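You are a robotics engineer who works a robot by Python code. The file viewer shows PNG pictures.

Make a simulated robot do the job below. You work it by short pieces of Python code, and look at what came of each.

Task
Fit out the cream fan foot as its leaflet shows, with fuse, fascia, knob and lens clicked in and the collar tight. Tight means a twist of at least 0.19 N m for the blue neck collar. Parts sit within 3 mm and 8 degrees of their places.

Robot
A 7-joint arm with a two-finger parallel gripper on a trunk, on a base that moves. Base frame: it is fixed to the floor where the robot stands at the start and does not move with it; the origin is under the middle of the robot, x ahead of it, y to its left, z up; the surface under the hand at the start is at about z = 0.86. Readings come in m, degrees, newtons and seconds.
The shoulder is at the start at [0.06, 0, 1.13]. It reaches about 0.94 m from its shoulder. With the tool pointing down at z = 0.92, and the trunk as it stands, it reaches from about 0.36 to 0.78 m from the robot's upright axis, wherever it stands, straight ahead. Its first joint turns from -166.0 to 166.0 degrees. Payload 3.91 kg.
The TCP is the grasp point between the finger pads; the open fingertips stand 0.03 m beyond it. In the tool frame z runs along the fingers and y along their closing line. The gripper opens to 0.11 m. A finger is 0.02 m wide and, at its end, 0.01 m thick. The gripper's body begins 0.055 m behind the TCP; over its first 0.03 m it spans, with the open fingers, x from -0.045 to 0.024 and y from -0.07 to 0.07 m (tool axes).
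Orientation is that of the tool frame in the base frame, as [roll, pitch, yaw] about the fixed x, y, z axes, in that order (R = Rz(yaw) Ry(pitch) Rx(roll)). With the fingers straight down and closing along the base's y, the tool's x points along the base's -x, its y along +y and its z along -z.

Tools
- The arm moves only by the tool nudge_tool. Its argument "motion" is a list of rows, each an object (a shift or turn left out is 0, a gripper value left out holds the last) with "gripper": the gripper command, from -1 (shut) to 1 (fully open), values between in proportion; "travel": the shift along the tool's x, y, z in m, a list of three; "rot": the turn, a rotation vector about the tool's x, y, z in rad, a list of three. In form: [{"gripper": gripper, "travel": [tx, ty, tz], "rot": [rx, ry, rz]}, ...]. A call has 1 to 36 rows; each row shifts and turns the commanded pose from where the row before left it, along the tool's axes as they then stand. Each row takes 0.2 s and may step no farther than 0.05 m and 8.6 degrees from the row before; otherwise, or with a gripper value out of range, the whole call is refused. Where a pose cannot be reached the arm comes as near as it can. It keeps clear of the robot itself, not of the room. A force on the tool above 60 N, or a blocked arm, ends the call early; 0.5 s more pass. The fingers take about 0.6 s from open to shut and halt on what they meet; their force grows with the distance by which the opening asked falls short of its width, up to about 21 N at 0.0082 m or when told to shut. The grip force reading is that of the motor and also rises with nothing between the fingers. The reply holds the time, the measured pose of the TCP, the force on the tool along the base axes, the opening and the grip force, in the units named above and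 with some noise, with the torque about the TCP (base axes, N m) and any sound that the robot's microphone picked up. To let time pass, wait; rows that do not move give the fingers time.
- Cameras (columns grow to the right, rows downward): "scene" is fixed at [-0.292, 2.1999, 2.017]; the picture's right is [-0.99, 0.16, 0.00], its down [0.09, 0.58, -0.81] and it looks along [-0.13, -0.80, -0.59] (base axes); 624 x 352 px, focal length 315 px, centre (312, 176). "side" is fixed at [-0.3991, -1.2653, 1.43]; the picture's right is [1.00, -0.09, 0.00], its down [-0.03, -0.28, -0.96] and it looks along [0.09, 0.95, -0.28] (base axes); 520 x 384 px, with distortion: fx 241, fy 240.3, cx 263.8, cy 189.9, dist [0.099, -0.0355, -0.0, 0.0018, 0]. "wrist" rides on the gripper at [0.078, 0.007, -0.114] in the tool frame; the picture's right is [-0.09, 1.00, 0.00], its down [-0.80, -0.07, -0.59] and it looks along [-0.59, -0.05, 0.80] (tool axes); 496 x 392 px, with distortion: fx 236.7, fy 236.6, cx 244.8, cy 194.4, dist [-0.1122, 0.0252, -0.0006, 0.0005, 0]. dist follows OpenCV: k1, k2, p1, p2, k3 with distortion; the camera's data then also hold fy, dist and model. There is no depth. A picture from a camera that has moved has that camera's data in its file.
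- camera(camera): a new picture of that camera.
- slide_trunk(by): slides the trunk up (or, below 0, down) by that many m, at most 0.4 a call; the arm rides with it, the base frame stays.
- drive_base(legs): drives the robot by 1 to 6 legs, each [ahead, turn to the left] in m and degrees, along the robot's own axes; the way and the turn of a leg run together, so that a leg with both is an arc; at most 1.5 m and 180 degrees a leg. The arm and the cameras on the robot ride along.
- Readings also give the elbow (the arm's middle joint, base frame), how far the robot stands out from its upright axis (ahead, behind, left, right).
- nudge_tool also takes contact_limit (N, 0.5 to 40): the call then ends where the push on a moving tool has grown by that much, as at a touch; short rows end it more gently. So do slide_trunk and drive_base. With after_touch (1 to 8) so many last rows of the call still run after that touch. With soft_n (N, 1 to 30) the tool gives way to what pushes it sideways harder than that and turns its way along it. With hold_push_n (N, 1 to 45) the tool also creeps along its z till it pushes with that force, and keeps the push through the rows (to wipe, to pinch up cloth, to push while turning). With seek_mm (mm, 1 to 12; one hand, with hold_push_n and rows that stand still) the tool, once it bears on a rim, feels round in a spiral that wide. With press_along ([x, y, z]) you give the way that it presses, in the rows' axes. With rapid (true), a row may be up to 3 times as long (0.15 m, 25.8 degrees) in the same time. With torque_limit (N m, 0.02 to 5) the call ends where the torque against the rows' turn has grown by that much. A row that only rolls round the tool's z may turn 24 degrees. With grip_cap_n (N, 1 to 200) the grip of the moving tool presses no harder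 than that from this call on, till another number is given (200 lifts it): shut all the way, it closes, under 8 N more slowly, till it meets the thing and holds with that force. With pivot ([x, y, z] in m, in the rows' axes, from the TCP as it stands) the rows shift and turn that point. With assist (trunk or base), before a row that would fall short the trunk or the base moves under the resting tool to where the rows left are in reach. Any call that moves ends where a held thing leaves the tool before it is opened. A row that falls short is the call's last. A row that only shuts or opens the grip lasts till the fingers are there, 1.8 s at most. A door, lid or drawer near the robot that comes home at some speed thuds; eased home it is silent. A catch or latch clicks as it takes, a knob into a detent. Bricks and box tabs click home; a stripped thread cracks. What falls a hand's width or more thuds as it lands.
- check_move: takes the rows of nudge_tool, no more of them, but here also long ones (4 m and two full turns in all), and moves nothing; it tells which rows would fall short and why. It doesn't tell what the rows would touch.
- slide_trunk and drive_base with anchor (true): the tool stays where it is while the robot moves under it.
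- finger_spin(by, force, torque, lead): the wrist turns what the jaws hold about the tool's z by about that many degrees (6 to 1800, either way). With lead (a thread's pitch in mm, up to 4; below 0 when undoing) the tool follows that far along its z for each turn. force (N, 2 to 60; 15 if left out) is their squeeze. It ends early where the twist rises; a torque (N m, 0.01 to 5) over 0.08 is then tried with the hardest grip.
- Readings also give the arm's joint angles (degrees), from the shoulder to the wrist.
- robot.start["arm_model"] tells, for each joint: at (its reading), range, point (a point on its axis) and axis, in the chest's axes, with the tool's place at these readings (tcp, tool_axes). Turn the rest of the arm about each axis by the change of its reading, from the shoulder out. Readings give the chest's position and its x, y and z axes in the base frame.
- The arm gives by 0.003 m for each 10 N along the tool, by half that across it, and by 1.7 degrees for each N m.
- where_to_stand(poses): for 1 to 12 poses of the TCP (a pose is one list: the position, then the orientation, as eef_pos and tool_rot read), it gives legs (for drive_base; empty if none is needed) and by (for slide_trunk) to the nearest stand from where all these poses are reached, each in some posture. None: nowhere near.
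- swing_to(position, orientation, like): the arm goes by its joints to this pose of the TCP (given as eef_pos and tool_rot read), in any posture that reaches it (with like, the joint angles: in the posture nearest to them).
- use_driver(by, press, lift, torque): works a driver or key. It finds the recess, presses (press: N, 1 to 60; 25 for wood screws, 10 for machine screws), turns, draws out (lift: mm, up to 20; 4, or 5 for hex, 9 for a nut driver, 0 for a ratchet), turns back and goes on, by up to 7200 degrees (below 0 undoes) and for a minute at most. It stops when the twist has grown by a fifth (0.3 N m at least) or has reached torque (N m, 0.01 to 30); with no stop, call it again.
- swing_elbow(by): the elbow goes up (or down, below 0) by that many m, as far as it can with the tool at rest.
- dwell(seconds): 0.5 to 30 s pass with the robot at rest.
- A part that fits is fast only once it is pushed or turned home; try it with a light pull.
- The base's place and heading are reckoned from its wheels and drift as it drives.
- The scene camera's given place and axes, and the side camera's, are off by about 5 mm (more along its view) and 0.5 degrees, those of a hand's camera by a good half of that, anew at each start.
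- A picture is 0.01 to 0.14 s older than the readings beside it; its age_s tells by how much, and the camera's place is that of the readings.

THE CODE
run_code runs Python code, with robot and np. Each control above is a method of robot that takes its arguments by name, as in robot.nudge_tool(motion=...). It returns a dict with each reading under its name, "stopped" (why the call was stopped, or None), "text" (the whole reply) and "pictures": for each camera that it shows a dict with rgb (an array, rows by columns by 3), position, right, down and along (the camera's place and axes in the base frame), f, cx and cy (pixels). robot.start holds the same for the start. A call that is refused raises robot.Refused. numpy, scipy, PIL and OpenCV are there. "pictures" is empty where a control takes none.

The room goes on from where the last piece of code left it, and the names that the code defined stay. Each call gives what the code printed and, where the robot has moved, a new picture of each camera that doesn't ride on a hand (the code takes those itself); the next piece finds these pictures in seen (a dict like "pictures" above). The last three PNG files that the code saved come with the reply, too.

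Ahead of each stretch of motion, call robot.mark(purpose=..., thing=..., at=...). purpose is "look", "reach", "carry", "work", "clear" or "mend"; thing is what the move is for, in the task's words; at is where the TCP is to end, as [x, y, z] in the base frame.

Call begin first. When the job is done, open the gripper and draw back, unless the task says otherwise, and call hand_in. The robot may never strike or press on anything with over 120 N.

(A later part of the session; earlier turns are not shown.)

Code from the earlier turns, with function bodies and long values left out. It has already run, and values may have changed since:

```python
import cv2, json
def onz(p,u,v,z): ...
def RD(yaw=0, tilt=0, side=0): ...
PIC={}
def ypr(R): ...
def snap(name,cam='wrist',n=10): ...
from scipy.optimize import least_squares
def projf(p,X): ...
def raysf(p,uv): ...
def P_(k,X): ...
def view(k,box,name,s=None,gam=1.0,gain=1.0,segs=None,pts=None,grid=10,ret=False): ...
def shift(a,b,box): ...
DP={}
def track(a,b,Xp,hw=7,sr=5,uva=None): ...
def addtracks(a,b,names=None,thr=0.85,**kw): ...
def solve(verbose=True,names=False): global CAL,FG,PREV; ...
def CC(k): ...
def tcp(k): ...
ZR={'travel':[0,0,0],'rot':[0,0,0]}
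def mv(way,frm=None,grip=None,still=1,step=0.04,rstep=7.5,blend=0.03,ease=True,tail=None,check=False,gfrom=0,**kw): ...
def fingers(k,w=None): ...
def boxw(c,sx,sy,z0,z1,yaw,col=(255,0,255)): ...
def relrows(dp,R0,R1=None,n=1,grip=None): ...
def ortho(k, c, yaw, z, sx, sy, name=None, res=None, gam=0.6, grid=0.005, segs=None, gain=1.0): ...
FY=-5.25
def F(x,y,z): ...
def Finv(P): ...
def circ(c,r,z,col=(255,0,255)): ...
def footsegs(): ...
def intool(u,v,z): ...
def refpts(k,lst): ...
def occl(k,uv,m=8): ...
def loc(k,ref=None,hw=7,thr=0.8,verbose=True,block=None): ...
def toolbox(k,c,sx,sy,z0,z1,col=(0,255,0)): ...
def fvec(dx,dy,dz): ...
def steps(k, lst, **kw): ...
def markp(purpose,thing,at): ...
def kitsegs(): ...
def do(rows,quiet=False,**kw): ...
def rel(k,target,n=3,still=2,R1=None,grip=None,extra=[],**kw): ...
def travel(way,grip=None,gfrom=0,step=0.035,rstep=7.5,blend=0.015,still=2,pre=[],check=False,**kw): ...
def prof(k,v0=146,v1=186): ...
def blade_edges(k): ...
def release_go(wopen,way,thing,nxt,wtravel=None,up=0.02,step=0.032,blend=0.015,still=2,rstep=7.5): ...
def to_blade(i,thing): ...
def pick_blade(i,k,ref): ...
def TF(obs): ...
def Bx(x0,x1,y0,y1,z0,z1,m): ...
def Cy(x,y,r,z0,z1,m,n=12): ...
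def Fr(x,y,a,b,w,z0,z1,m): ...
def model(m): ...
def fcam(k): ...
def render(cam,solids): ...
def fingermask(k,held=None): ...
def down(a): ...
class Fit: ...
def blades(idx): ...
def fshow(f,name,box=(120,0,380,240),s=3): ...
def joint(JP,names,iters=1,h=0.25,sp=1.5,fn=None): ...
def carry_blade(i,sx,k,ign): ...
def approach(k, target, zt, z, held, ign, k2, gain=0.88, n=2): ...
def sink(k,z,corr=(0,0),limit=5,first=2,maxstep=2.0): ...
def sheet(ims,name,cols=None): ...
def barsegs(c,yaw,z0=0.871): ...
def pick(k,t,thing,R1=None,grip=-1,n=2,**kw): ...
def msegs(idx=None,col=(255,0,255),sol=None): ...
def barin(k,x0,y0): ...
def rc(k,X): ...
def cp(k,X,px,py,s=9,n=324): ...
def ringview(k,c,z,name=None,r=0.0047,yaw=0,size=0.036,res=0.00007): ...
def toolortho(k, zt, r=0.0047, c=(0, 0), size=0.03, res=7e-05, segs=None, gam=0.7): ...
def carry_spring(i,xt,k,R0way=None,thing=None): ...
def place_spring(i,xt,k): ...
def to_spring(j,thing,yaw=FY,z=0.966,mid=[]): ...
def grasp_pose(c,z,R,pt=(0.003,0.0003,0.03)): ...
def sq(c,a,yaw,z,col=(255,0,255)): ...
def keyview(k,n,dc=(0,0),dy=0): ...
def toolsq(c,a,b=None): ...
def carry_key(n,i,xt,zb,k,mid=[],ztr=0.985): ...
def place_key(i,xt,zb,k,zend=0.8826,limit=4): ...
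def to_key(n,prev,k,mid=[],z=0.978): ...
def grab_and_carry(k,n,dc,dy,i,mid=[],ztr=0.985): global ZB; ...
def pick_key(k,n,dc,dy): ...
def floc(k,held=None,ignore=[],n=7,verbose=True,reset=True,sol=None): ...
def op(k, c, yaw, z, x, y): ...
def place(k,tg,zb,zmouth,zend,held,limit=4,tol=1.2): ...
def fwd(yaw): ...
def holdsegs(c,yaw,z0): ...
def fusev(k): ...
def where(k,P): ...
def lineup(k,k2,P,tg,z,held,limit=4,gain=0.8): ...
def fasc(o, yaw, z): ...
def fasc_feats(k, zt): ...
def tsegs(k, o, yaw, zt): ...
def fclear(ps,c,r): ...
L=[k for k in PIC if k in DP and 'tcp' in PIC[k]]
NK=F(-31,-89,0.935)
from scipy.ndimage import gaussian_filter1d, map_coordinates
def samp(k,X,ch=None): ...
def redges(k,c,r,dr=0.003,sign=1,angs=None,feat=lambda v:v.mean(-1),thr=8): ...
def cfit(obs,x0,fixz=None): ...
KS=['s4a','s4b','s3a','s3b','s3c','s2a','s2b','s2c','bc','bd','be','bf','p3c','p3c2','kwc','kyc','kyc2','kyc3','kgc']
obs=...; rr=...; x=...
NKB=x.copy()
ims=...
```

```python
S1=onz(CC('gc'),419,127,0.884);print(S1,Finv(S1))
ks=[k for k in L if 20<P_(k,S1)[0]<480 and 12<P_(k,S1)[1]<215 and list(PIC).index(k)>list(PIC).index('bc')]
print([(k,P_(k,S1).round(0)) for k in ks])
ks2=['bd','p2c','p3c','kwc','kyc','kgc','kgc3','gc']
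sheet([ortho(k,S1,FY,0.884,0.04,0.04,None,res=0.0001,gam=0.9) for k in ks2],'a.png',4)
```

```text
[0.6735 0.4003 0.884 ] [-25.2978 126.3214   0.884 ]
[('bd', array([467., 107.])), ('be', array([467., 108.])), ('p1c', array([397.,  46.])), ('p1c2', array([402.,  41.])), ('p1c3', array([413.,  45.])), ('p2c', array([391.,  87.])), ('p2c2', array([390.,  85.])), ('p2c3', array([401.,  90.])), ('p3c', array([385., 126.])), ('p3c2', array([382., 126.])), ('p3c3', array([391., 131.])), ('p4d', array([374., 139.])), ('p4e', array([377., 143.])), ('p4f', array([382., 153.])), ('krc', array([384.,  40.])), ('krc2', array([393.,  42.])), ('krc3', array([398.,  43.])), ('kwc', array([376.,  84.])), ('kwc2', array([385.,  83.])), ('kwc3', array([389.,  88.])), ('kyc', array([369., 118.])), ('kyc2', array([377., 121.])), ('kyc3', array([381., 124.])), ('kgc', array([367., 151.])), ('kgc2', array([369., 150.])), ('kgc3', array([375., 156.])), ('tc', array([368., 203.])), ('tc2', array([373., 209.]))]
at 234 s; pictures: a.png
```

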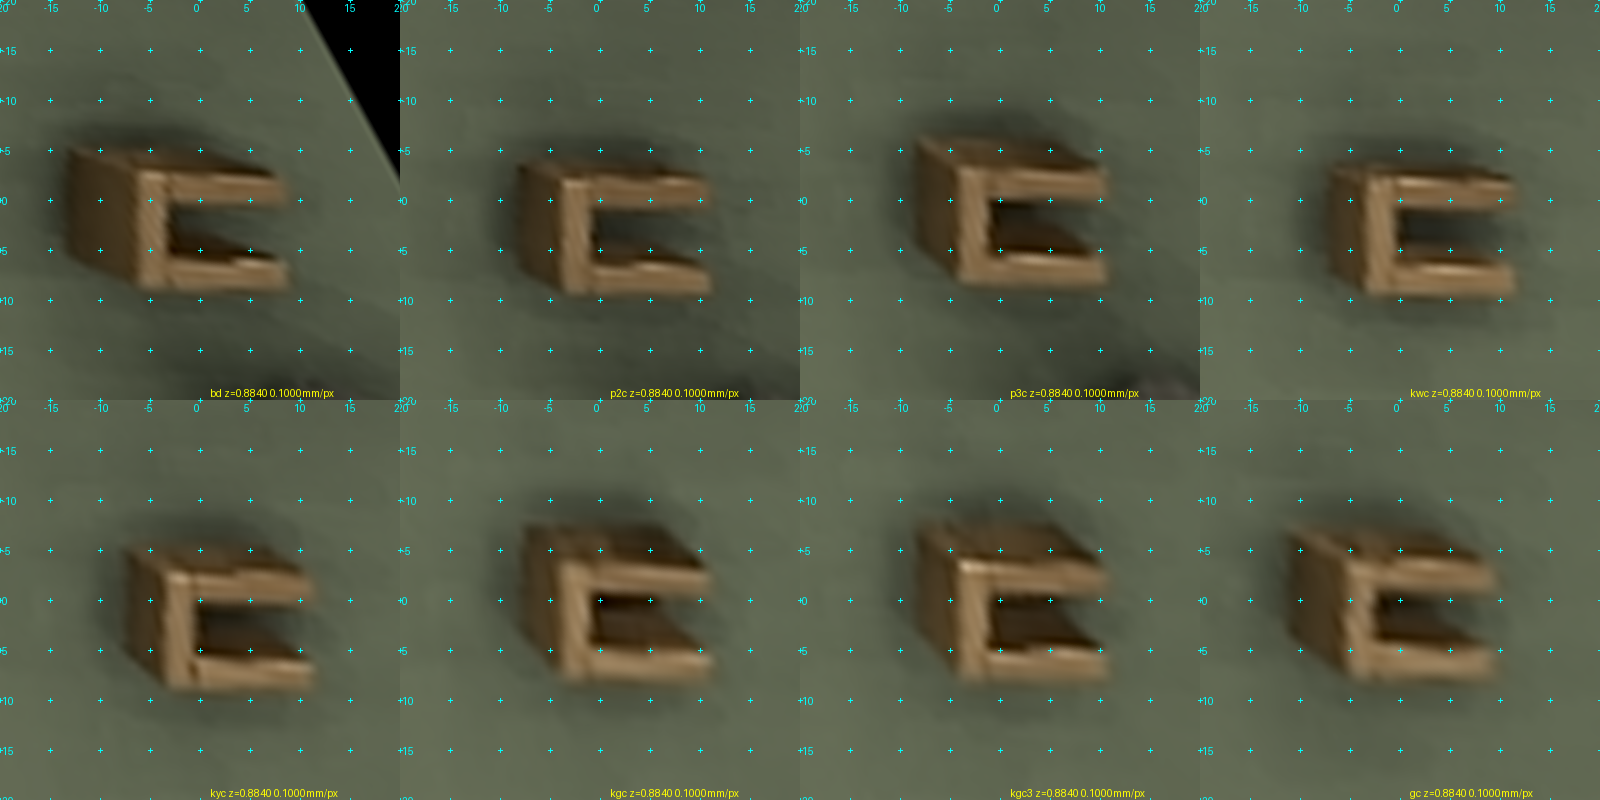

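```python
def ledges(k,A,B,dr=0.002,sign=1,n=10,feat=lambda v:v.mean(-1),thr=6,sig=5):
    A,B=np.array(A),np.array(B);t=(B-A)/np.linalg.norm(B-A);nn=np.array([-t[1],t[0],0]);rs=np.arange(-dr,dr,0.00005)
    X=A+np.linspace(0,1,n)[:,None,None]*(B-A)+rs[None,:,None]*nn;v,uv=samp(k,X);f=feat(v)
    g=gaussian_filter1d(f,sig,axis=1,order=1)*20;g=np.abs(g) if sign==0 else g*sign;j=g.argmax(1)
    return [(k,uv[i,j[i]],i,g[i,j[i]]) for i in range(n) if 3<j[i]<len(rs)-4 and g[i,j[i]]>thr and not occl(k,uv[i,j[i]],3)]
red=lambda v:v[...,0]
def fitline(ks,axis,val,lo,hi,z,sign,fixz=False,feat=red,dr=0.003,n=10):
    # a level edge along the foot's axes: axis 0: x=val, axis 1: y=val
    x=np.array([val,z*1e3]);CAMS={k:CC(k) for k in ks}
    for it in range(3):
        A,B=(F(x[0],hi,x[1]/1e3),F(x[0],lo,x[1]/1e3)) if axis==0 else (F(lo,x[0],x[1]/1e3),F(hi,x[0],x[1]/1e3))
        obs=sum([ledges(k,A,B,dr if it==0 else min(dr,0.0012),sign,n,feat) for k in ks],[])
        res=lambda x:np.array([Finv(onz(CAMS[k],*uv,(z if fixz else x[1]/1e3)))[axis]-x[0] for k,uv,_,_ in obs])
        x=least_squares(res,x,loss='soft_l1',f_scale=0.15).x
        if fixz: x[1]=z*1e3
    rr=res(x);print('edge',axis,x.round(2),len(obs),np.median(np.abs(rr)).round(2),{k:float(np.median([e for e,o in zip(rr,obs) if o[0]==k]).round(2)) for k in set(o[0] for o in obs)})
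    return (axis,x[0],lo,hi,x[1]/1e3,sign,feat)
ortho('gc',F(-30,-60,0),FY,0.8816,0.26,0.16,'a.png',res=0.00025,grid=0.01,gam=0.9)
ortho('fd',F(-90,-30,0),FY,0.8816,0.16,0.22,'b.png',res=0.00025,grid=0.01,gam=0.9)
```

```text
at 234 s; pictures: a.png, b.png
```

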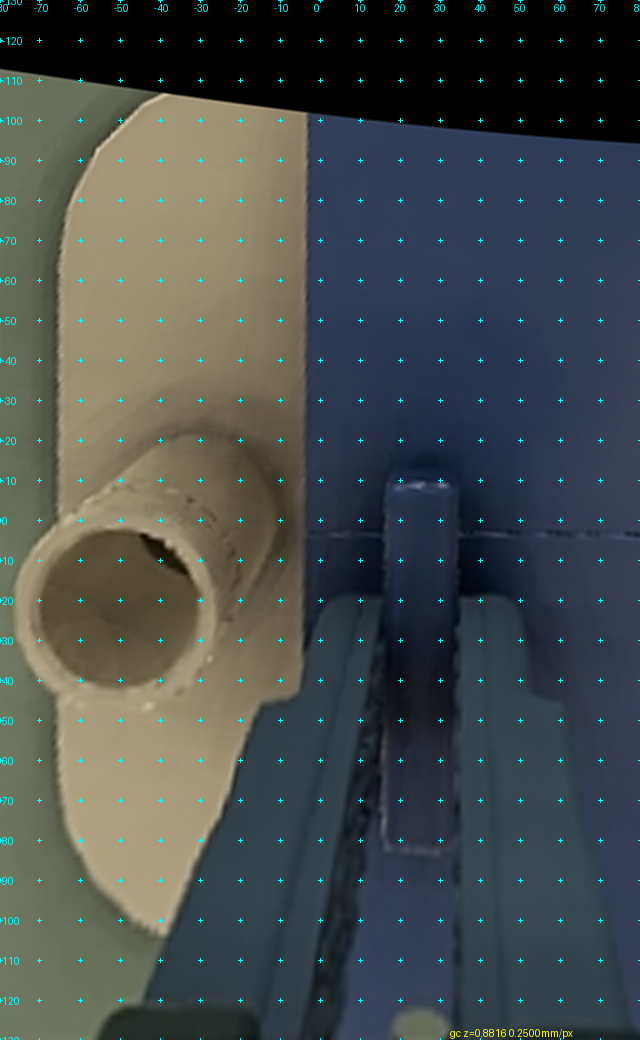

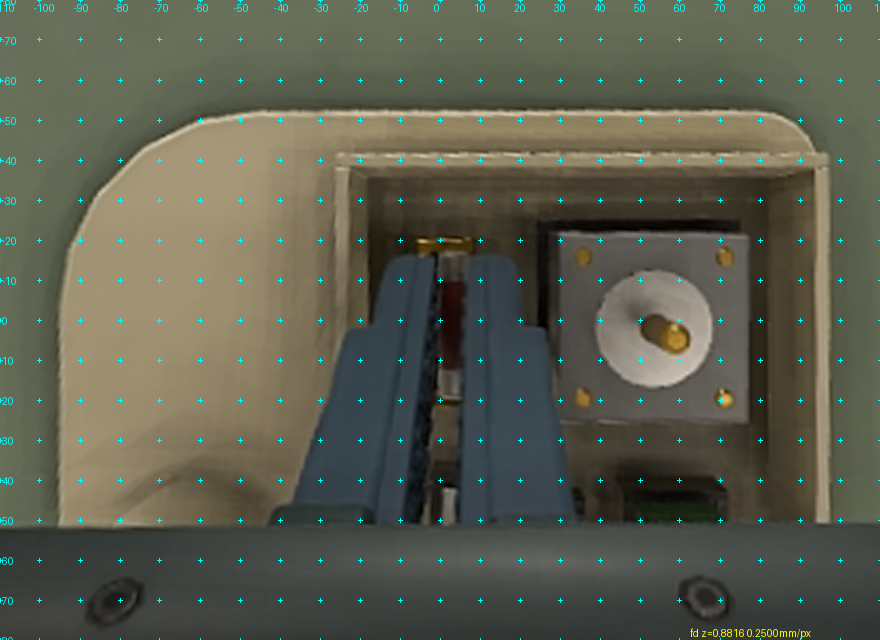

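```python
LM=[]
LM.append(fitline(['fd','fe','fg','bc','bd','kgc','kyc','tc','s2b'],1,-125.4,-85,-55,0.8816,1))
ks=['bd','be','p2c','p3c','kwc','kyc','kgc','kgc3','krc']
S2=onz(CC('kgc'),*P_('kgc',S1+fvec(2,4,0)),0.8795);q=Finv(S2);print(q)
sheet([ortho(k,S2,FY,0.8795,0.03,0.03,None,res=0.0001,gam=0.9) for k in ['bd','kwc','kgc','gc']],'a.png',4)
```

```text
edge 1 [-124.98  881.93] 90 0.1 {'s2b': 0.0, 'fg': 0.08, 'bc': -0.05, 'fd': -0.05, 'kgc': 0.1, 'bd': 0.13, 'kyc': 0.05, 'tc': -0.12, 'fe': -0.05}
[-20.8929 132.8079   0.8795]
at 234 s; pictures: a.png
```

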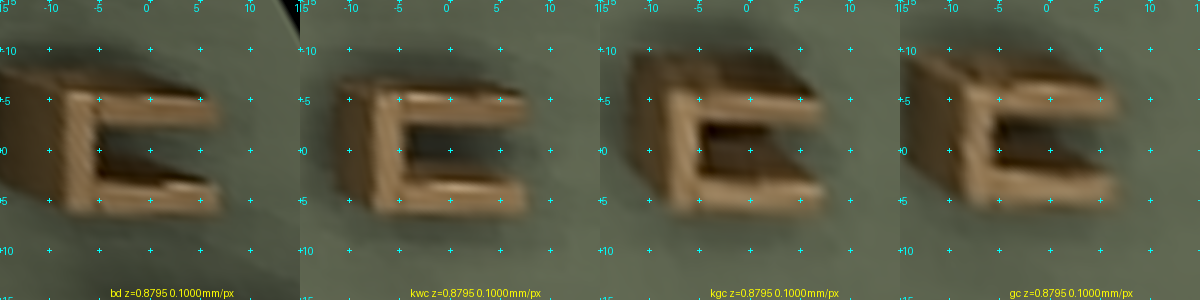

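```python
LM=LM[:1]
ks=['bd','be','p2c','p3c','kwc','kyc','kgc','kgc3','krc']
LM.append(fitline(ks,1,125.0,-25,-16,0.8788,1,dr=0.0015,n=4))
LM.append(fitline(ks,1,128.0,-22,-19.5,0.8788,-1,dr=0.0015,n=3))
LM.append(fitline(ks,0,-14.7,126.5,138,0.8788,-1,dr=0.0015,n=4))
LM.append(fitline(ks,0,-23.6,129.5,137,0.8788,-1,dr=0.0015,n=4))
LM.append(fitline(ks,0,-26.6,127,137,0.8788,1,dr=0.0015,n=4))
LM.append(fitline(ks,0,-17.6,129.5,137,0.8788,1,dr=0.0015,n=4))
def eloc(k,LM,circs,verbose=True,nl=4,sp=0.0012,sr=0.0015):
    DP[k]=np.zeros(6)
    for it in range(4):
        ob=[]
        for i,(ax,v,lo,hi,z,sg,ft) in enumerate(LM):
            A,B=(F(v,hi,z),F(v,lo,z)) if ax==0 else (F(lo,v,z),F(hi,v,z))
            ob+=[(o[1],('l',ax,v,z),i) for o in ledges(k,A,B,0.002 if it==0 else 0.0012,sg,nl if hi-lo<20 else 10,ft)]
        for i,(c,r,sg,ft,angs) in enumerate(circs):
            ob+=[(o[1],('c',c,r),100+i) for o in redges(k,c,r,0.002 if it==0 else 0.0012,sg,angs,ft)]
        def rs(d):
            DP[k]=d;cam=CC(k);o=[]
            for uv,m,_ in ob:
                o.append(Finv(onz(cam,*uv,m[3]))[m[1]]-m[2] if m[0]=='l' else (np.linalg.norm(onz(cam,*uv,m[1][2])[:2]-m[1][:2])-m[2])*1e3)
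            return np.array(o)
        def res(d):
            e=rs(d)/0.25;return np.r_[e/(1+(e/1.5)**2)**0.3,d[:3]/sp,d[3:]/sr]
        s=least_squares(res,DP[k],x_scale=0.001);rr=rs(s.x);DP[k]=s.x
    e,R=tcp(k)
    if verbose:
        cov=np.linalg.inv(s.jac.T@s.jac)
        print(f'eloc {k}: n={len(ob)} med={np.median(np.abs(rr)):.2f} corr',(s.x[:3]*1e3).round(2),np.degrees(s.x[3:]).round(2),'sd',(np.sqrt(np.diag(cov))[:3]*1e3).round(2),'foot',Finv(e),ypr(R).round(2))
        print('   ',{i:float(np.median([a for a,o in zip(rr,ob) if o[2]==i]).round(2)) for i in sorted(set(o[2] for o in ob))})
    return e,R
gray=lambda v:v.mean(-1)
CN=[(NKB[:3],NKB[3],1,gray,np.arange(0,360,15))]
for k in ['bd','kyc','kgc']:
    d=DP[k].copy();print(k,Finv(tcp(k)[0]),ypr(tcp(k)[1]));eloc(k,LM,CN);DP[k]=d
eloc('gc',LM,CN);
```

```text
edge 1 [125.85 877.98] 36 0.11 {'p3c': -0.06, 'kgc3': -0.16, 'p2c': 0.14, 'krc': 0.06, 'kgc': -0.22, 'bd': -0.02, 'kyc': 0.03, 'be': 0.03, 'kwc': 0.21}
edge 1 [128.75 877.88] 27 0.1 {'p3c': -0.0, 'kgc3': -0.2, 'p2c': 0.15, 'krc': -0.0, 'kgc': -0.25, 'bd': 0.01, 'kyc': 0.1, 'be': 0.01, 'kwc': 0.15}
edge 0 [-14.3  878.35] 36 0.09 {'p3c': 0.04, 'kgc3': 0.11, 'p2c': -0.08, 'krc': 0.12, 'kgc': -0.01, 'bd': 0.02, 'kyc': 0.07, 'be': -0.01, 'kwc': -0.1}
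edge 0 [-23.22 878.69] 36 0.1 {'p3c': -0.07, 'kgc3': 0.18, 'p2c': -0.02, 'krc': 0.07, 'kgc': -0.07, 'bd': 0.0, 'kyc': 0.18, 'be': -0.1, 'kwc': -0.12}
edge 0 [-26.33 879.02] 36 0.15 {'p3c': -0.07, 'kgc3': -0.02, 'p2c': 0.03, 'krc': 0.05, 'kgc': 0.01, 'bd': 0.13, 'kyc': 0.03, 'be': -0.07, 'kwc': -0.12}
edge 0 [-17.33 878.8 ] 36 0.15 {'p3c': -0.05, 'kgc3': 0.03, 'p2c': 0.02, 'krc': -0.03, 'kgc': -0.15, 'bd': 0.13, 'kyc': 0.13, 'be': 0.03, 'kwc': -0.05}
bd [  0.1366 -27.8044   0.927 ] [-5.2169  0.0042  0.2829]
eloc bd: n=58 med=0.05 corr [-0.17 -1.06 -0.15] [-0.07  0.04  0.07] sd [0.19 0.25 0.11] foot [  0.0961 -27.6888   0.9272] [-5.19  0.09  0.21]
    {0: 0.05, 1: 0.01, 2: 0.01, 3: -0.02, 4: -0.05, 5: 0.08, 6: 0.08, 100: 0.0}
kyc [-13.4912  27.515    0.954 ] [-5.2907  0.0285  0.0851]
eloc kyc: n=58 med=0.08 corr [-0.44  0.34  0.19] [-0.01  0.    0.02] sd [0.23 0.29 0.12] foot [-13.542  27.449   0.954] [-5.28  0.02  0.09]
    {0: 0.01, 1: -0.04, 2: 0.04, 3: -0.02, 4: 0.08, 5: -0.07, 6: 0.05, 100: -0.04}
kgc [-39.6836  26.5061   0.9506] [-5.2766 -0.333  -0.2089]
eloc kgc: n=58 med=0.10 corr [0.93 0.37 0.15] [ 0.   -0.01 -0.01] sd [0.23 0.31 0.15] foot [-39.9814  26.5193   0.9508] [-5.29 -0.22 -0.17]
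    {0: 0.08, 1: 0.01, 2: -0.01, 3: 0.05, 4: -0.07, 5: 0.0, 6: 0.03, 100: -0.01}
eloc gc: n=58 med=0.13 corr [ 0.71 -0.1   0.1 ] [ 0.07 -0.03  0.02] sd [0.25 0.31 0.17] foot [-31.5192 -30.8993   0.9743] [-5.3   0.18 -0.25]
    {0: -0.05, 1: 0.05, 2: -0.08, 3: 0.03, 4: 0.05, 5: -0.07, 6: 0.03, 100: -0.02}
at 234 s; pictures: none, as the robot has not moved
```

```python
def fmeas(k,zt=0.032,show=False):
    e,R=tcp(k);T=lambda x,y:e+R.apply([x/1e3,y/1e3,zt]);cam=CC(k);n=R.apply([0,0,1])
    def tl(uv):
        d=raysf(cam,np.array([uv]))[0]@np.stack([cam['right'],cam['down'],cam['along']]);X=cam['position']+d*((T(0,0)-cam['position'])@n)/(d@n);return R.inv().apply(X-e)[:2]*1e3,X
    bl=lambda v:v[...,2]-v[...,0];out={}
    for nm,A,B,sg,ft in [('left',(85,-21),(5,-21),0,gray),('right',(85,85.5),(-85,85.5),0,bl),('winL',(15,45.8),(-55,45.8),0,bl),('winR',(15,66.8),(-55,66.8),0,bl),('winN',(19.4,49),(19.4,63),0,bl)]:
        o=ledges(k,T(*A),T(*B),0.0015,sg,24,ft,thr=3);q=np.array([tl(a[1])[0] for a in o]);W=np.array([Finv(tl(a[1])[1]) for a in o])
        if nm=='winN': print(nm,'tool x',np.median(q[:,0]).round(2),'foot x',np.median(W[:,0]).round(2));continue
        c=least_squares(lambda c:q[:,1]-c[0]-c[1]*q[:,0],[np.median(q[:,1]),0],loss='soft_l1',f_scale=0.1).x
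        w=least_squares(lambda c:W[:,1]-c[0]-c[1]*(W[:,0]+30.8),[np.median(W[:,1]),0],loss='soft_l1',f_scale=0.1).x
        print(nm,len(o),'tool y',c[0].round(2),'ang',np.degrees(c[1]).round(2),'| foot y',w[0].round(2),'ang',np.degrees(w[1]).round(2))
    o=redges(k,T(61.1,48.3),0.0045,0.0015,1,None,bl,thr=3);q=np.array([tl(a[1])[0] for a in o])
    c=least_squares(lambda c:np.linalg.norm(q-c[:2],axis=1)-c[2],[61,48,4.5],loss='soft_l1',f_scale=0.1).x;print('hole tool',c.round(2),'foot',Finv(T(*c[:2])))
for zt in (0.0315,0.032,0.0325): fmeas('gc',zt);print()
```

```text
left 22 tool y -20.66 ang 0.29 | foot y -51.69 ang -0.34
right 21 tool y 84.68 ang 0.14 | foot y 53.65 ang -0.19
winL 20 tool y 45.38 ang 0.22 | foot y 14.35 ang -0.27
winR 24 tool y 65.88 ang -0.11 | foot y 34.85 ang 0.06
winN tool x 19.92 foot x -51.28
hole tool [61.79 48.09  4.47] foot [-93.1515  17.1129   0.9424]

left 22 tool y -20.7 ang 0.24 | foot y -51.73 ang -0.29
right 21 tool y 84.88 ang 0.22 | foot y 53.85 ang -0.27
winL 20 tool y 45.53 ang 0.33 | foot y 14.5 ang -0.38
winR 24 tool y 65.95 ang -0.2 | foot y 34.92 ang 0.15
winN tool x 19.72 foot x -51.08
hole tool [61.71 48.23  4.47] foot [-93.0754  17.253    0.9419]

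left 22 tool y -20.8 ang 0.25 | foot y -51.83 ang -0.29
right 21 tool y 85.16 ang 0.21 | foot y 54.13 ang -0.26
winL 20 tool y 45.71 ang 0.46 | foot y 14.67 ang -0.51
winR 24 tool y 66.05 ang -0.27 | foot y 35.02 ang 0.22
winN tool x 19.5 foot x -50.85
hole tool [61.65 48.39  4.49] foot [-93.0098  17.4069   0.9414]
at 234 s; pictures: none, as the robot has not moved
```

```python
def trim(k,dx,dy,z,R1=None,limit=4,maxstep=3.0,still=2,grip=None):
    e,R=tcp(k);R1=R if R1 is None else R1;dz=(z-e[2])*1e3;a=max(dz/3,-1.5)
    n=max(1,int(np.ceil((-dz+2*a)/maxstep)))
    rows=relrows(fvec(dx,dy,2*a),R,R1,2,grip)+relrows(fvec(0,0,dz-2*a),R1,n=n)+[dict(ZR) for i in range(still)]
    return do(rows,contact_limit=limit)
r=trim('gc',1.95*0.85,0.95*0.85,0.9615,RD(FY+0.22))
snap('gd');eloc('gd',LM,CN);fmeas('gd')
view('gd',(100,0,496,250),'a.png',s=3,gam=0.7)
```

```text
t=236.1 pos=[0.6562 0.2446 0.9596] ypr=[-5.34 -0.25  0.24] F=[0.0, -0.1, -0.4] T=[-0.05, 0.04, 0.0] w=0.0113 grip=21.2 | act-cmd [ 0.8 -0.5 -1. ] [ 0.05  0.1  -0.35]
    mean force: [0.05, -0.11, -0.75]
eloc gd: n=58 med=0.12 corr [-0.02  0.43  0.01] [ 0.07 -0.02  0.02] sd [0.24 0.3  0.16] foot [-28.2142 -29.6895   0.96  ] [-5.26 -0.21  0.31]
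    {0: -0.1, 1: -0.0, 2: 0.02, 3: 0.1, 4: 0.02, 5: -0.08, 6: 0.02, 100: -0.05}
left 22 tool y -20.68 ang 0.17 | foot y -50.2 ang -0.18
right 21 tool y 84.88 ang 0.19 | foot y 55.36 ang -0.2
winL 21 tool y 45.63 ang 0.27 | foot y 16.12 ang -0.28
winR 24 tool y 65.97 ang -0.21 | foot y 36.43 ang 0.2
winN tool x 19.75 foot x -48.09
hole tool [61.71 48.3   4.47] foot [-90.0437  18.7773   0.9285]
at 236 s; pictures: scene, side, a.png
```

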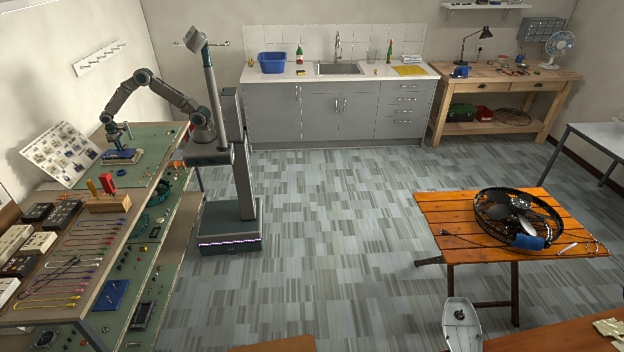

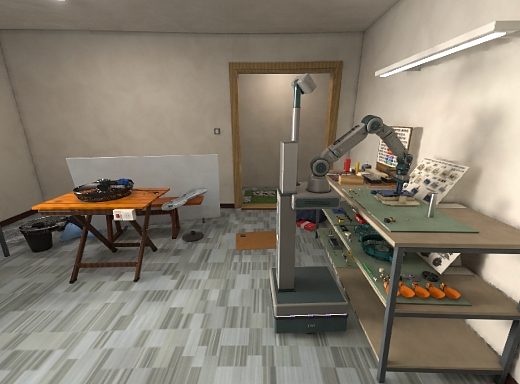

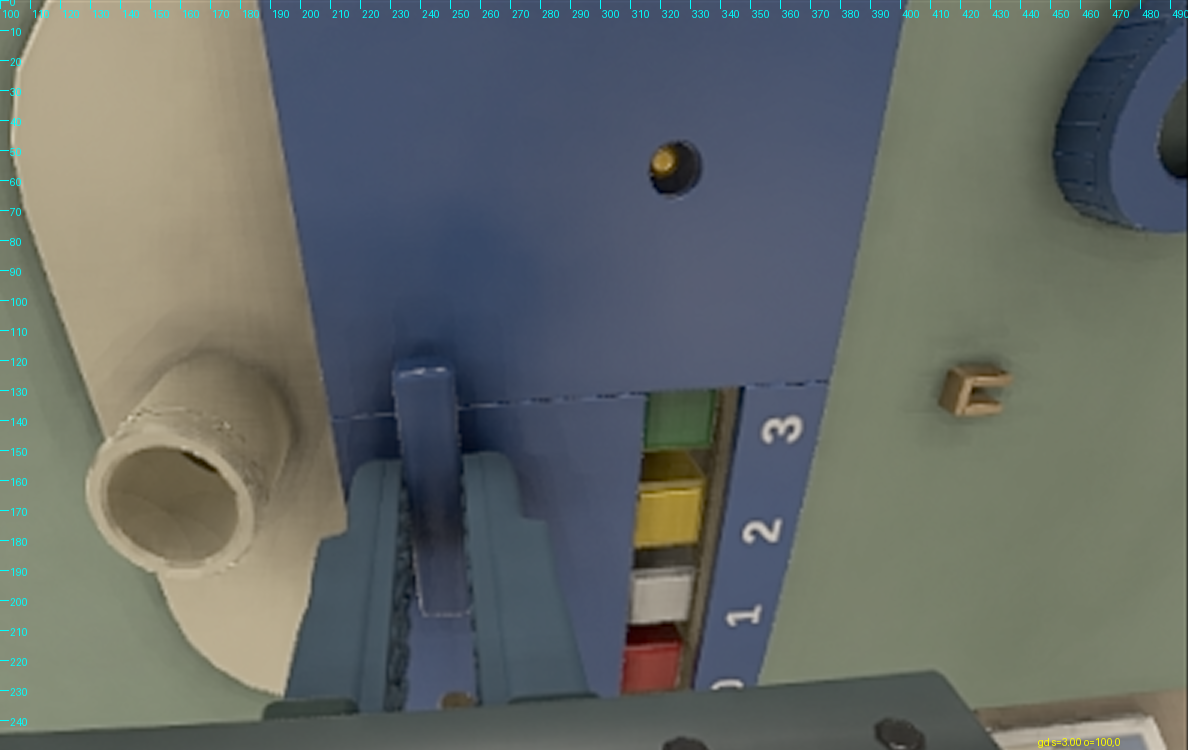

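```python
r=trim('gd',-0.8,-0.55,0.9505,RD(FY+0.15),maxstep=2.0)
snap('ge');eloc('ge',LM,CN);fmeas('ge')
view('ge',(100,0,496,250),'a.png',s=3,gam=0.7)
```

```text
t=237.9 pos=[0.6569 0.2439 0.9511] ypr=[-4.76 -0.27 -0.19] F=[-0.1, -0.1, -0.2] T=[-0.02, 0.01, -0.01] w=0.0113 grip=21.4 | act-cmd [ 2.1 -0.5  0.3] [-0.07  0.3   0.16]
    mean force: [0.0, 0.25, -1.0]
eloc ge: n=58 med=0.09 corr [-1.04  0.07 -0.85] [-0.01  0.02  0.06] sd [0.22 0.29 0.15] foot [-28.7256 -30.216    0.9509] [-4.75 -0.35 -0.2 ]
    {0: -0.04, 1: 0.01, 2: 0.01, 3: 0.02, 4: 0.1, 5: 0.07, 6: -0.2, 100: -0.02}
left 22 tool y -20.7 ang 0.17 | foot y -51.05 ang 0.33
right 21 tool y 84.87 ang 0.17 | foot y 54.51 ang 0.33
winL 20 tool y 45.59 ang 0.02 | foot y 15.23 ang 0.47
winR 24 tool y 66.1 ang -0.04 | foot y 35.74 ang 0.54
winN tool x 19.75 foot x -49.15
hole tool [61.43 47.8   4.13] foot [-90.7543  16.9187   0.9191]
at 238 s; pictures: scene, side, a.png
```

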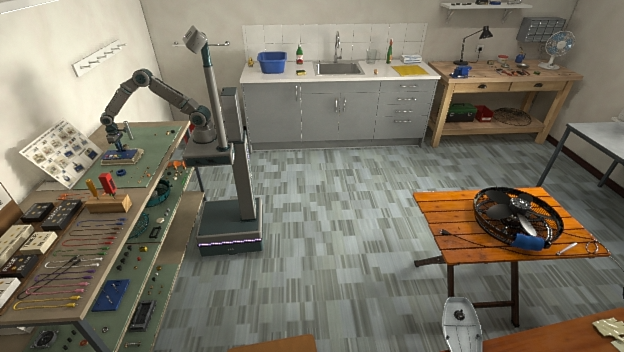

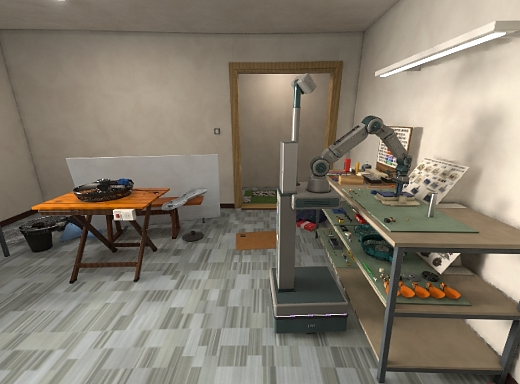

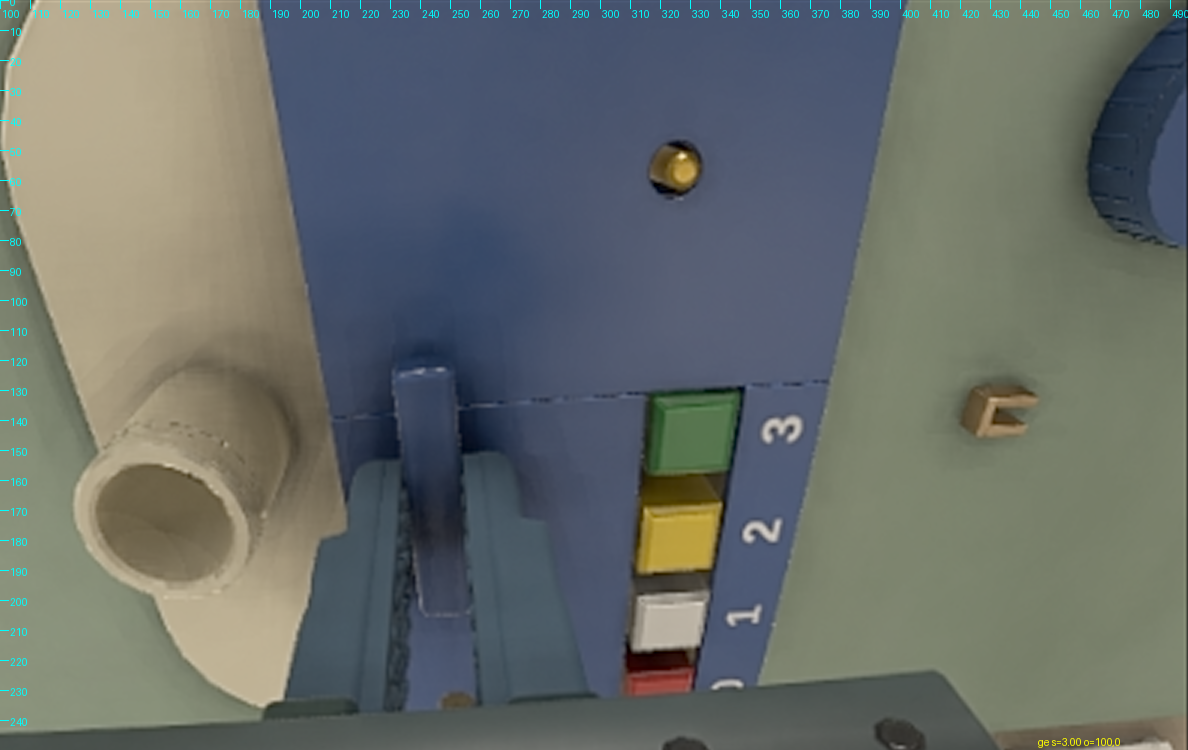

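```python
e,R=tcp('ge');R1=RD(FY+0.27)
rows=relrows(fvec(0,0.1,-1.6),R,R1,2)+relrows(fvec(0,0,-8),R1,n=8)+[dict(ZR)]*2
r=do(rows,contact_limit=6)
snap('gf');eloc('gf',LM,CN);fmeas('gf')
view('gf',(100,0,496,250),'a.png',s=3,gam=0.7)
```

```text
t=240.5 pos=[0.6557 0.2447 0.9432] ypr=[-5.28  0.05  0.08] F=[0.0, 0.8, 2.9] T=[0.04, 0.15, 0.0] w=0.0113 grip=21.2 | act-cmd [0.2 0.3 1.9] [ 0.02  0.26 -0.18]
    mean force: [0.91, 0.5, 3.43]
    heard: snap
eloc gf: n=58 med=0.06 corr [-0.71 -1.23 -0.8 ] [-0.06  0.03  0.02] sd [0.21 0.27 0.15] foot [-29.0946 -30.1922   0.9433] [-5.24 -0.03  0.11]
    {0: -0.01, 1: -0.03, 2: 0.07, 3: 0.1, 4: 0.05, 5: -0.0, 6: -0.13, 100: 0.0}
left 22 tool y -20.72 ang 0.03 | foot y -50.85 ang -0.02
right 21 tool y 84.82 ang 0.01 | foot y 54.69 ang -0.0
winL 21 tool y 45.44 ang 0.03 | foot y 15.3 ang -0.02
winR 24 tool y 67.77 ang -0.03 | foot y 37.64 ang 0.04
winN tool x 19.95 foot x -49.08
hole tool [61.76 48.24  4.69] foot [-90.8798  18.1039   0.9115]
at 241 s; pictures: scene, side, a.png
```

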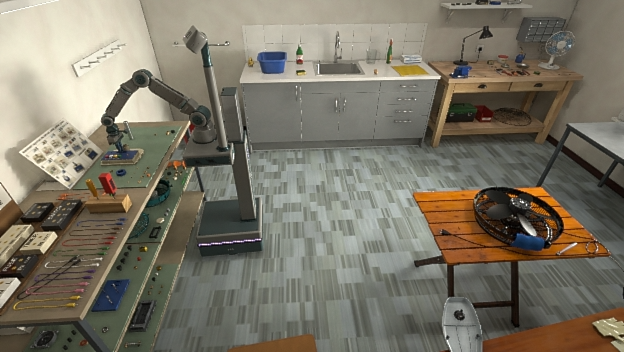

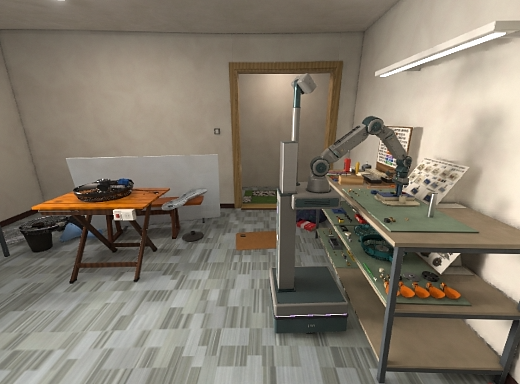

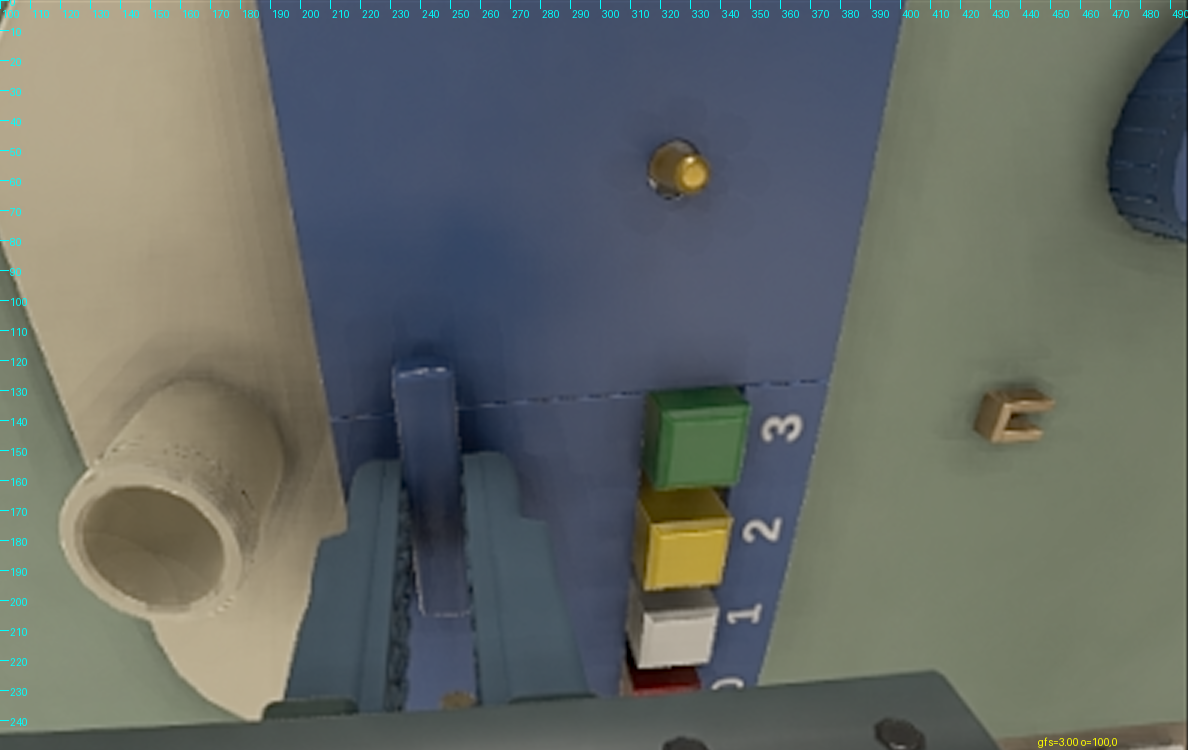

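```python
markp('work','fascia',F(-29.1,-30.2,0.942))
r=steps('gf',[(0,0,-0.9)]*6+[(0,0,0)]*2,contact_limit=11)
snap('gg');eloc('gg',LM,CN);fmeas('gg')
```

```text
t=242.5 pos=[0.6551 0.2439 0.9427] ypr=[-5.38  0.19  0.1 ] F=[-3.8, -1.1, 1.1] T=[0.06, 0.12, -0.05] w=0.0113 grip=21.1 | act-cmd [-0.6 -0.6  6.1] [ 0.03  0.05 -0.23]
    stopped in row 7: the force on the tool changed by as much as was asked; the commanded pose now lies on the row's line, as far along as the tool got
eloc gg: n=58 med=0.09 corr [0.38 0.24 0.21] [-0.05  0.03  0.15] sd [0.21 0.28 0.15] foot [-29.2776 -30.1125   0.9434] [-5.3   0.14  0.07]
    {0: -0.04, 1: -0.02, 2: 0.03, 3: 0.1, 4: 0.05, 5: -0.08, 6: -0.0, 100: -0.01}
left 22 tool y -20.76 ang -0.02 | foot y -50.83 ang -0.02
right 21 tool y 84.79 ang 0.09 | foot y 54.73 ang -0.14
winL 20 tool y 45.47 ang 0.24 | foot y 15.41 ang -0.29
winR 24 tool y 67.77 ang -0.04 | foot y 37.7 ang -0.01
winN tool x 20.02 foot x -49.18
hole tool [61.79 48.27  4.69] foot [-90.9516  18.2532   0.9113]
at 242 s; pictures: scene, side
```

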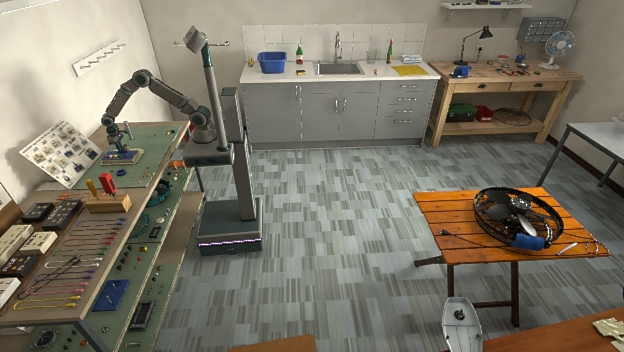

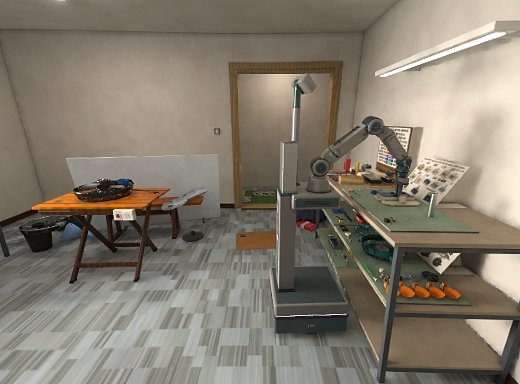

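```python
r=steps('gg',[(0.5,0.1,0.8),(0,0,0.8),(0,0,0.6)]+[(0,0,0)]*3,contact_limit=8)
snap('gh');eloc('gh',LM,CN);fmeas('gh')
```

```text
t=243.8 pos=[0.6551 0.2439 0.9428] ypr=[-5.38  0.16  0.03] F=[-3.0, 0.2, -4.4] T=[-0.07, 0.14, -0.04] w=0.0113 grip=20.8 | act-cmd [-0.5 -0.  -2.1] [-0.04  0.07 -0.17]
    mean force: [-2.73, 0.2, -4.4]
eloc gh: n=58 med=0.10 corr [0.41 0.22 0.2 ] [-0.04  0.03  0.15] sd [0.21 0.28 0.15] foot [-29.2599 -30.0953   0.9434] [-5.31  0.09  0.04]
    {0: -0.03, 1: -0.05, 2: 0.02, 3: 0.12, 4: 0.04, 5: -0.03, 6: -0.06, 100: -0.0}
left 22 tool y -20.8 ang 0.01 | foot y -50.87 ang -0.07
right 21 tool y 84.81 ang 0.07 | foot y 54.74 ang -0.13
winL 20 tool y 45.47 ang 0.23 | foot y 15.41 ang -0.29
winR 24 tool y 67.77 ang -0.04 | foot y 37.7 ang -0.02
winN tool x 19.95 foot x -49.11
hole tool [61.81 48.26  4.69] foot [-90.9756  18.2532   0.9114]
at 244 s; pictures: scene, side
```

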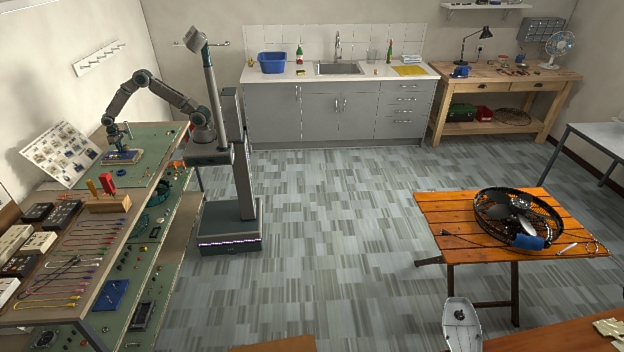

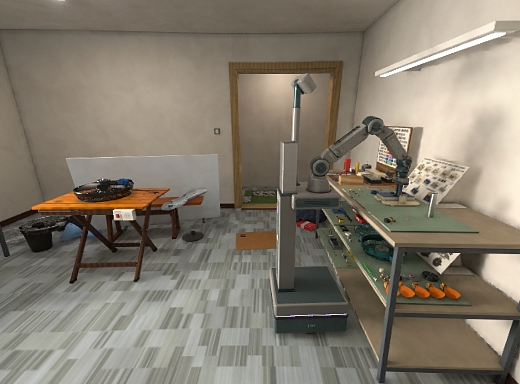

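```python
KN=np.array([0.394,-0.070,0.884]);LN=np.array([0.4377,0.4955,0.883])
def seenin(X,m=15):
    o=[]
    for k in PIC:
        if 'tcp' not in PIC[k] or k in ('side1','scene1'): continue
        try:
            c=CC(k);uv=P_(k,X)
        except Exception as ex: continue
        d=np.array(X)-c['position']
        if d@c['along']>0.55*np.linalg.norm(d) and m<uv[0]<496-m and m<uv[1]<230 and not occl(k,uv,3): o.append((k,uv.round(0),np.linalg.norm(d).round(3)))
    return o
a=seenin(KN);b=seenin(LN);print(a);print(b)
def crop(k,X,h=24,s=6,gam=0.6):
    u,v=P_(k,X);return view(k,(int(u)-h,int(v)-h,int(u)+h,int(v)+h),None,s=s,gam=gam,ret=True,grid=10)
sheet([crop(k,KN,30,5) for k,_,_ in sorted(a,key=lambda q:q[2])[:10]],'a.png',5)
sheet([crop(k,LN,20,7.5) for k,_,_ in sorted(b,key=lambda q:q[2])[:10]],'b.png',5)
```

```text
[('W0', array([104., 135.]), np.float64(0.441)), ('ga', array([133., 212.]), np.float64(0.222)), ('gb', array([122., 223.]), np.float64(0.21))]
[('ov3', array([228.,  60.]), np.float64(0.365)), ('W0', array([448., 132.]), np.float64(0.507)), ('c2a', array([191., 103.]), np.float64(0.16)), ('c2b', array([179., 107.]), np.float64(0.145)), ('c3b', array([199., 185.]), np.float64(0.165)), ('p3a', array([96., 85.]), np.float64(0.184)), ('p3b', array([81., 93.]), np.float64(0.167))]
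at 244 s; pictures: a.png, b.png
```

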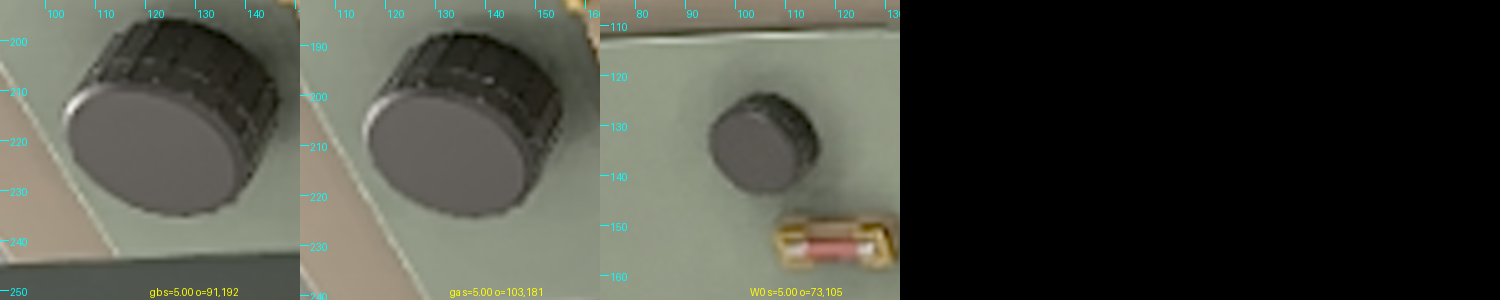

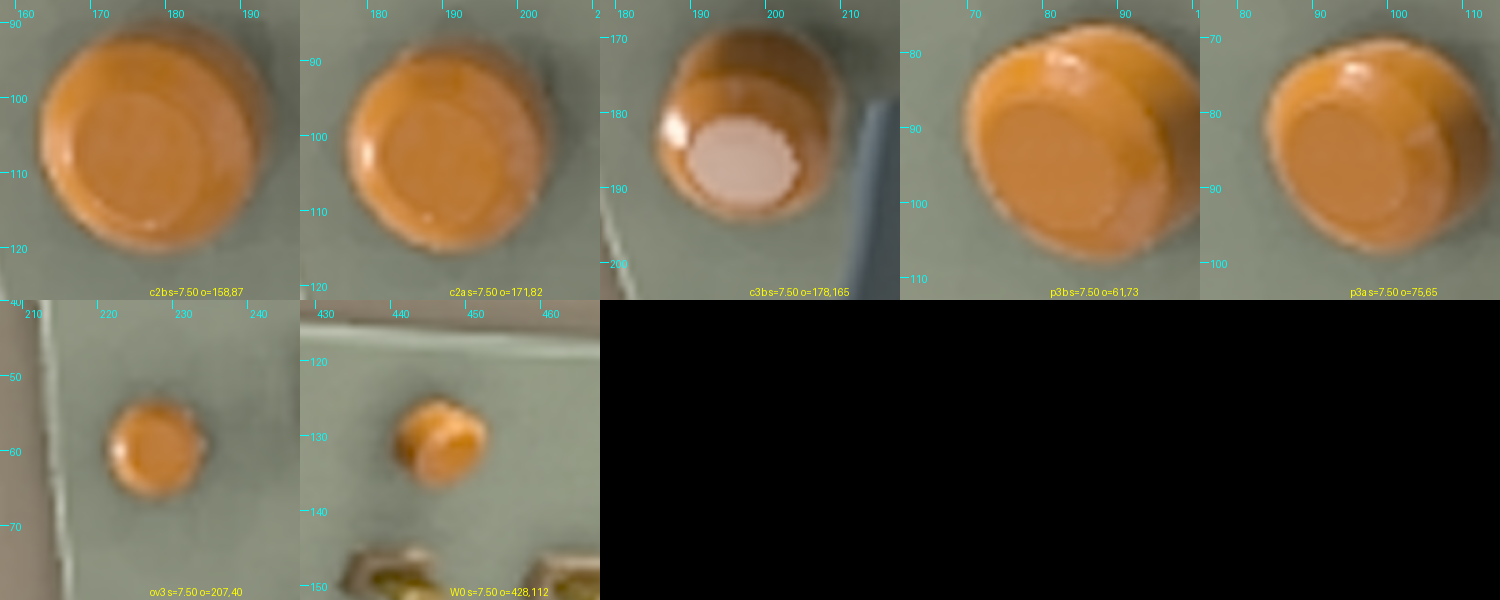

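```python
view('lf2',(0,0,496,260),'a.png',s=3,gam=1.0)
view('lf1',(0,0,496,260),'b.png',s=3,gam=1.0)
```

```text
at 244 s; pictures: a.png, b.png
```

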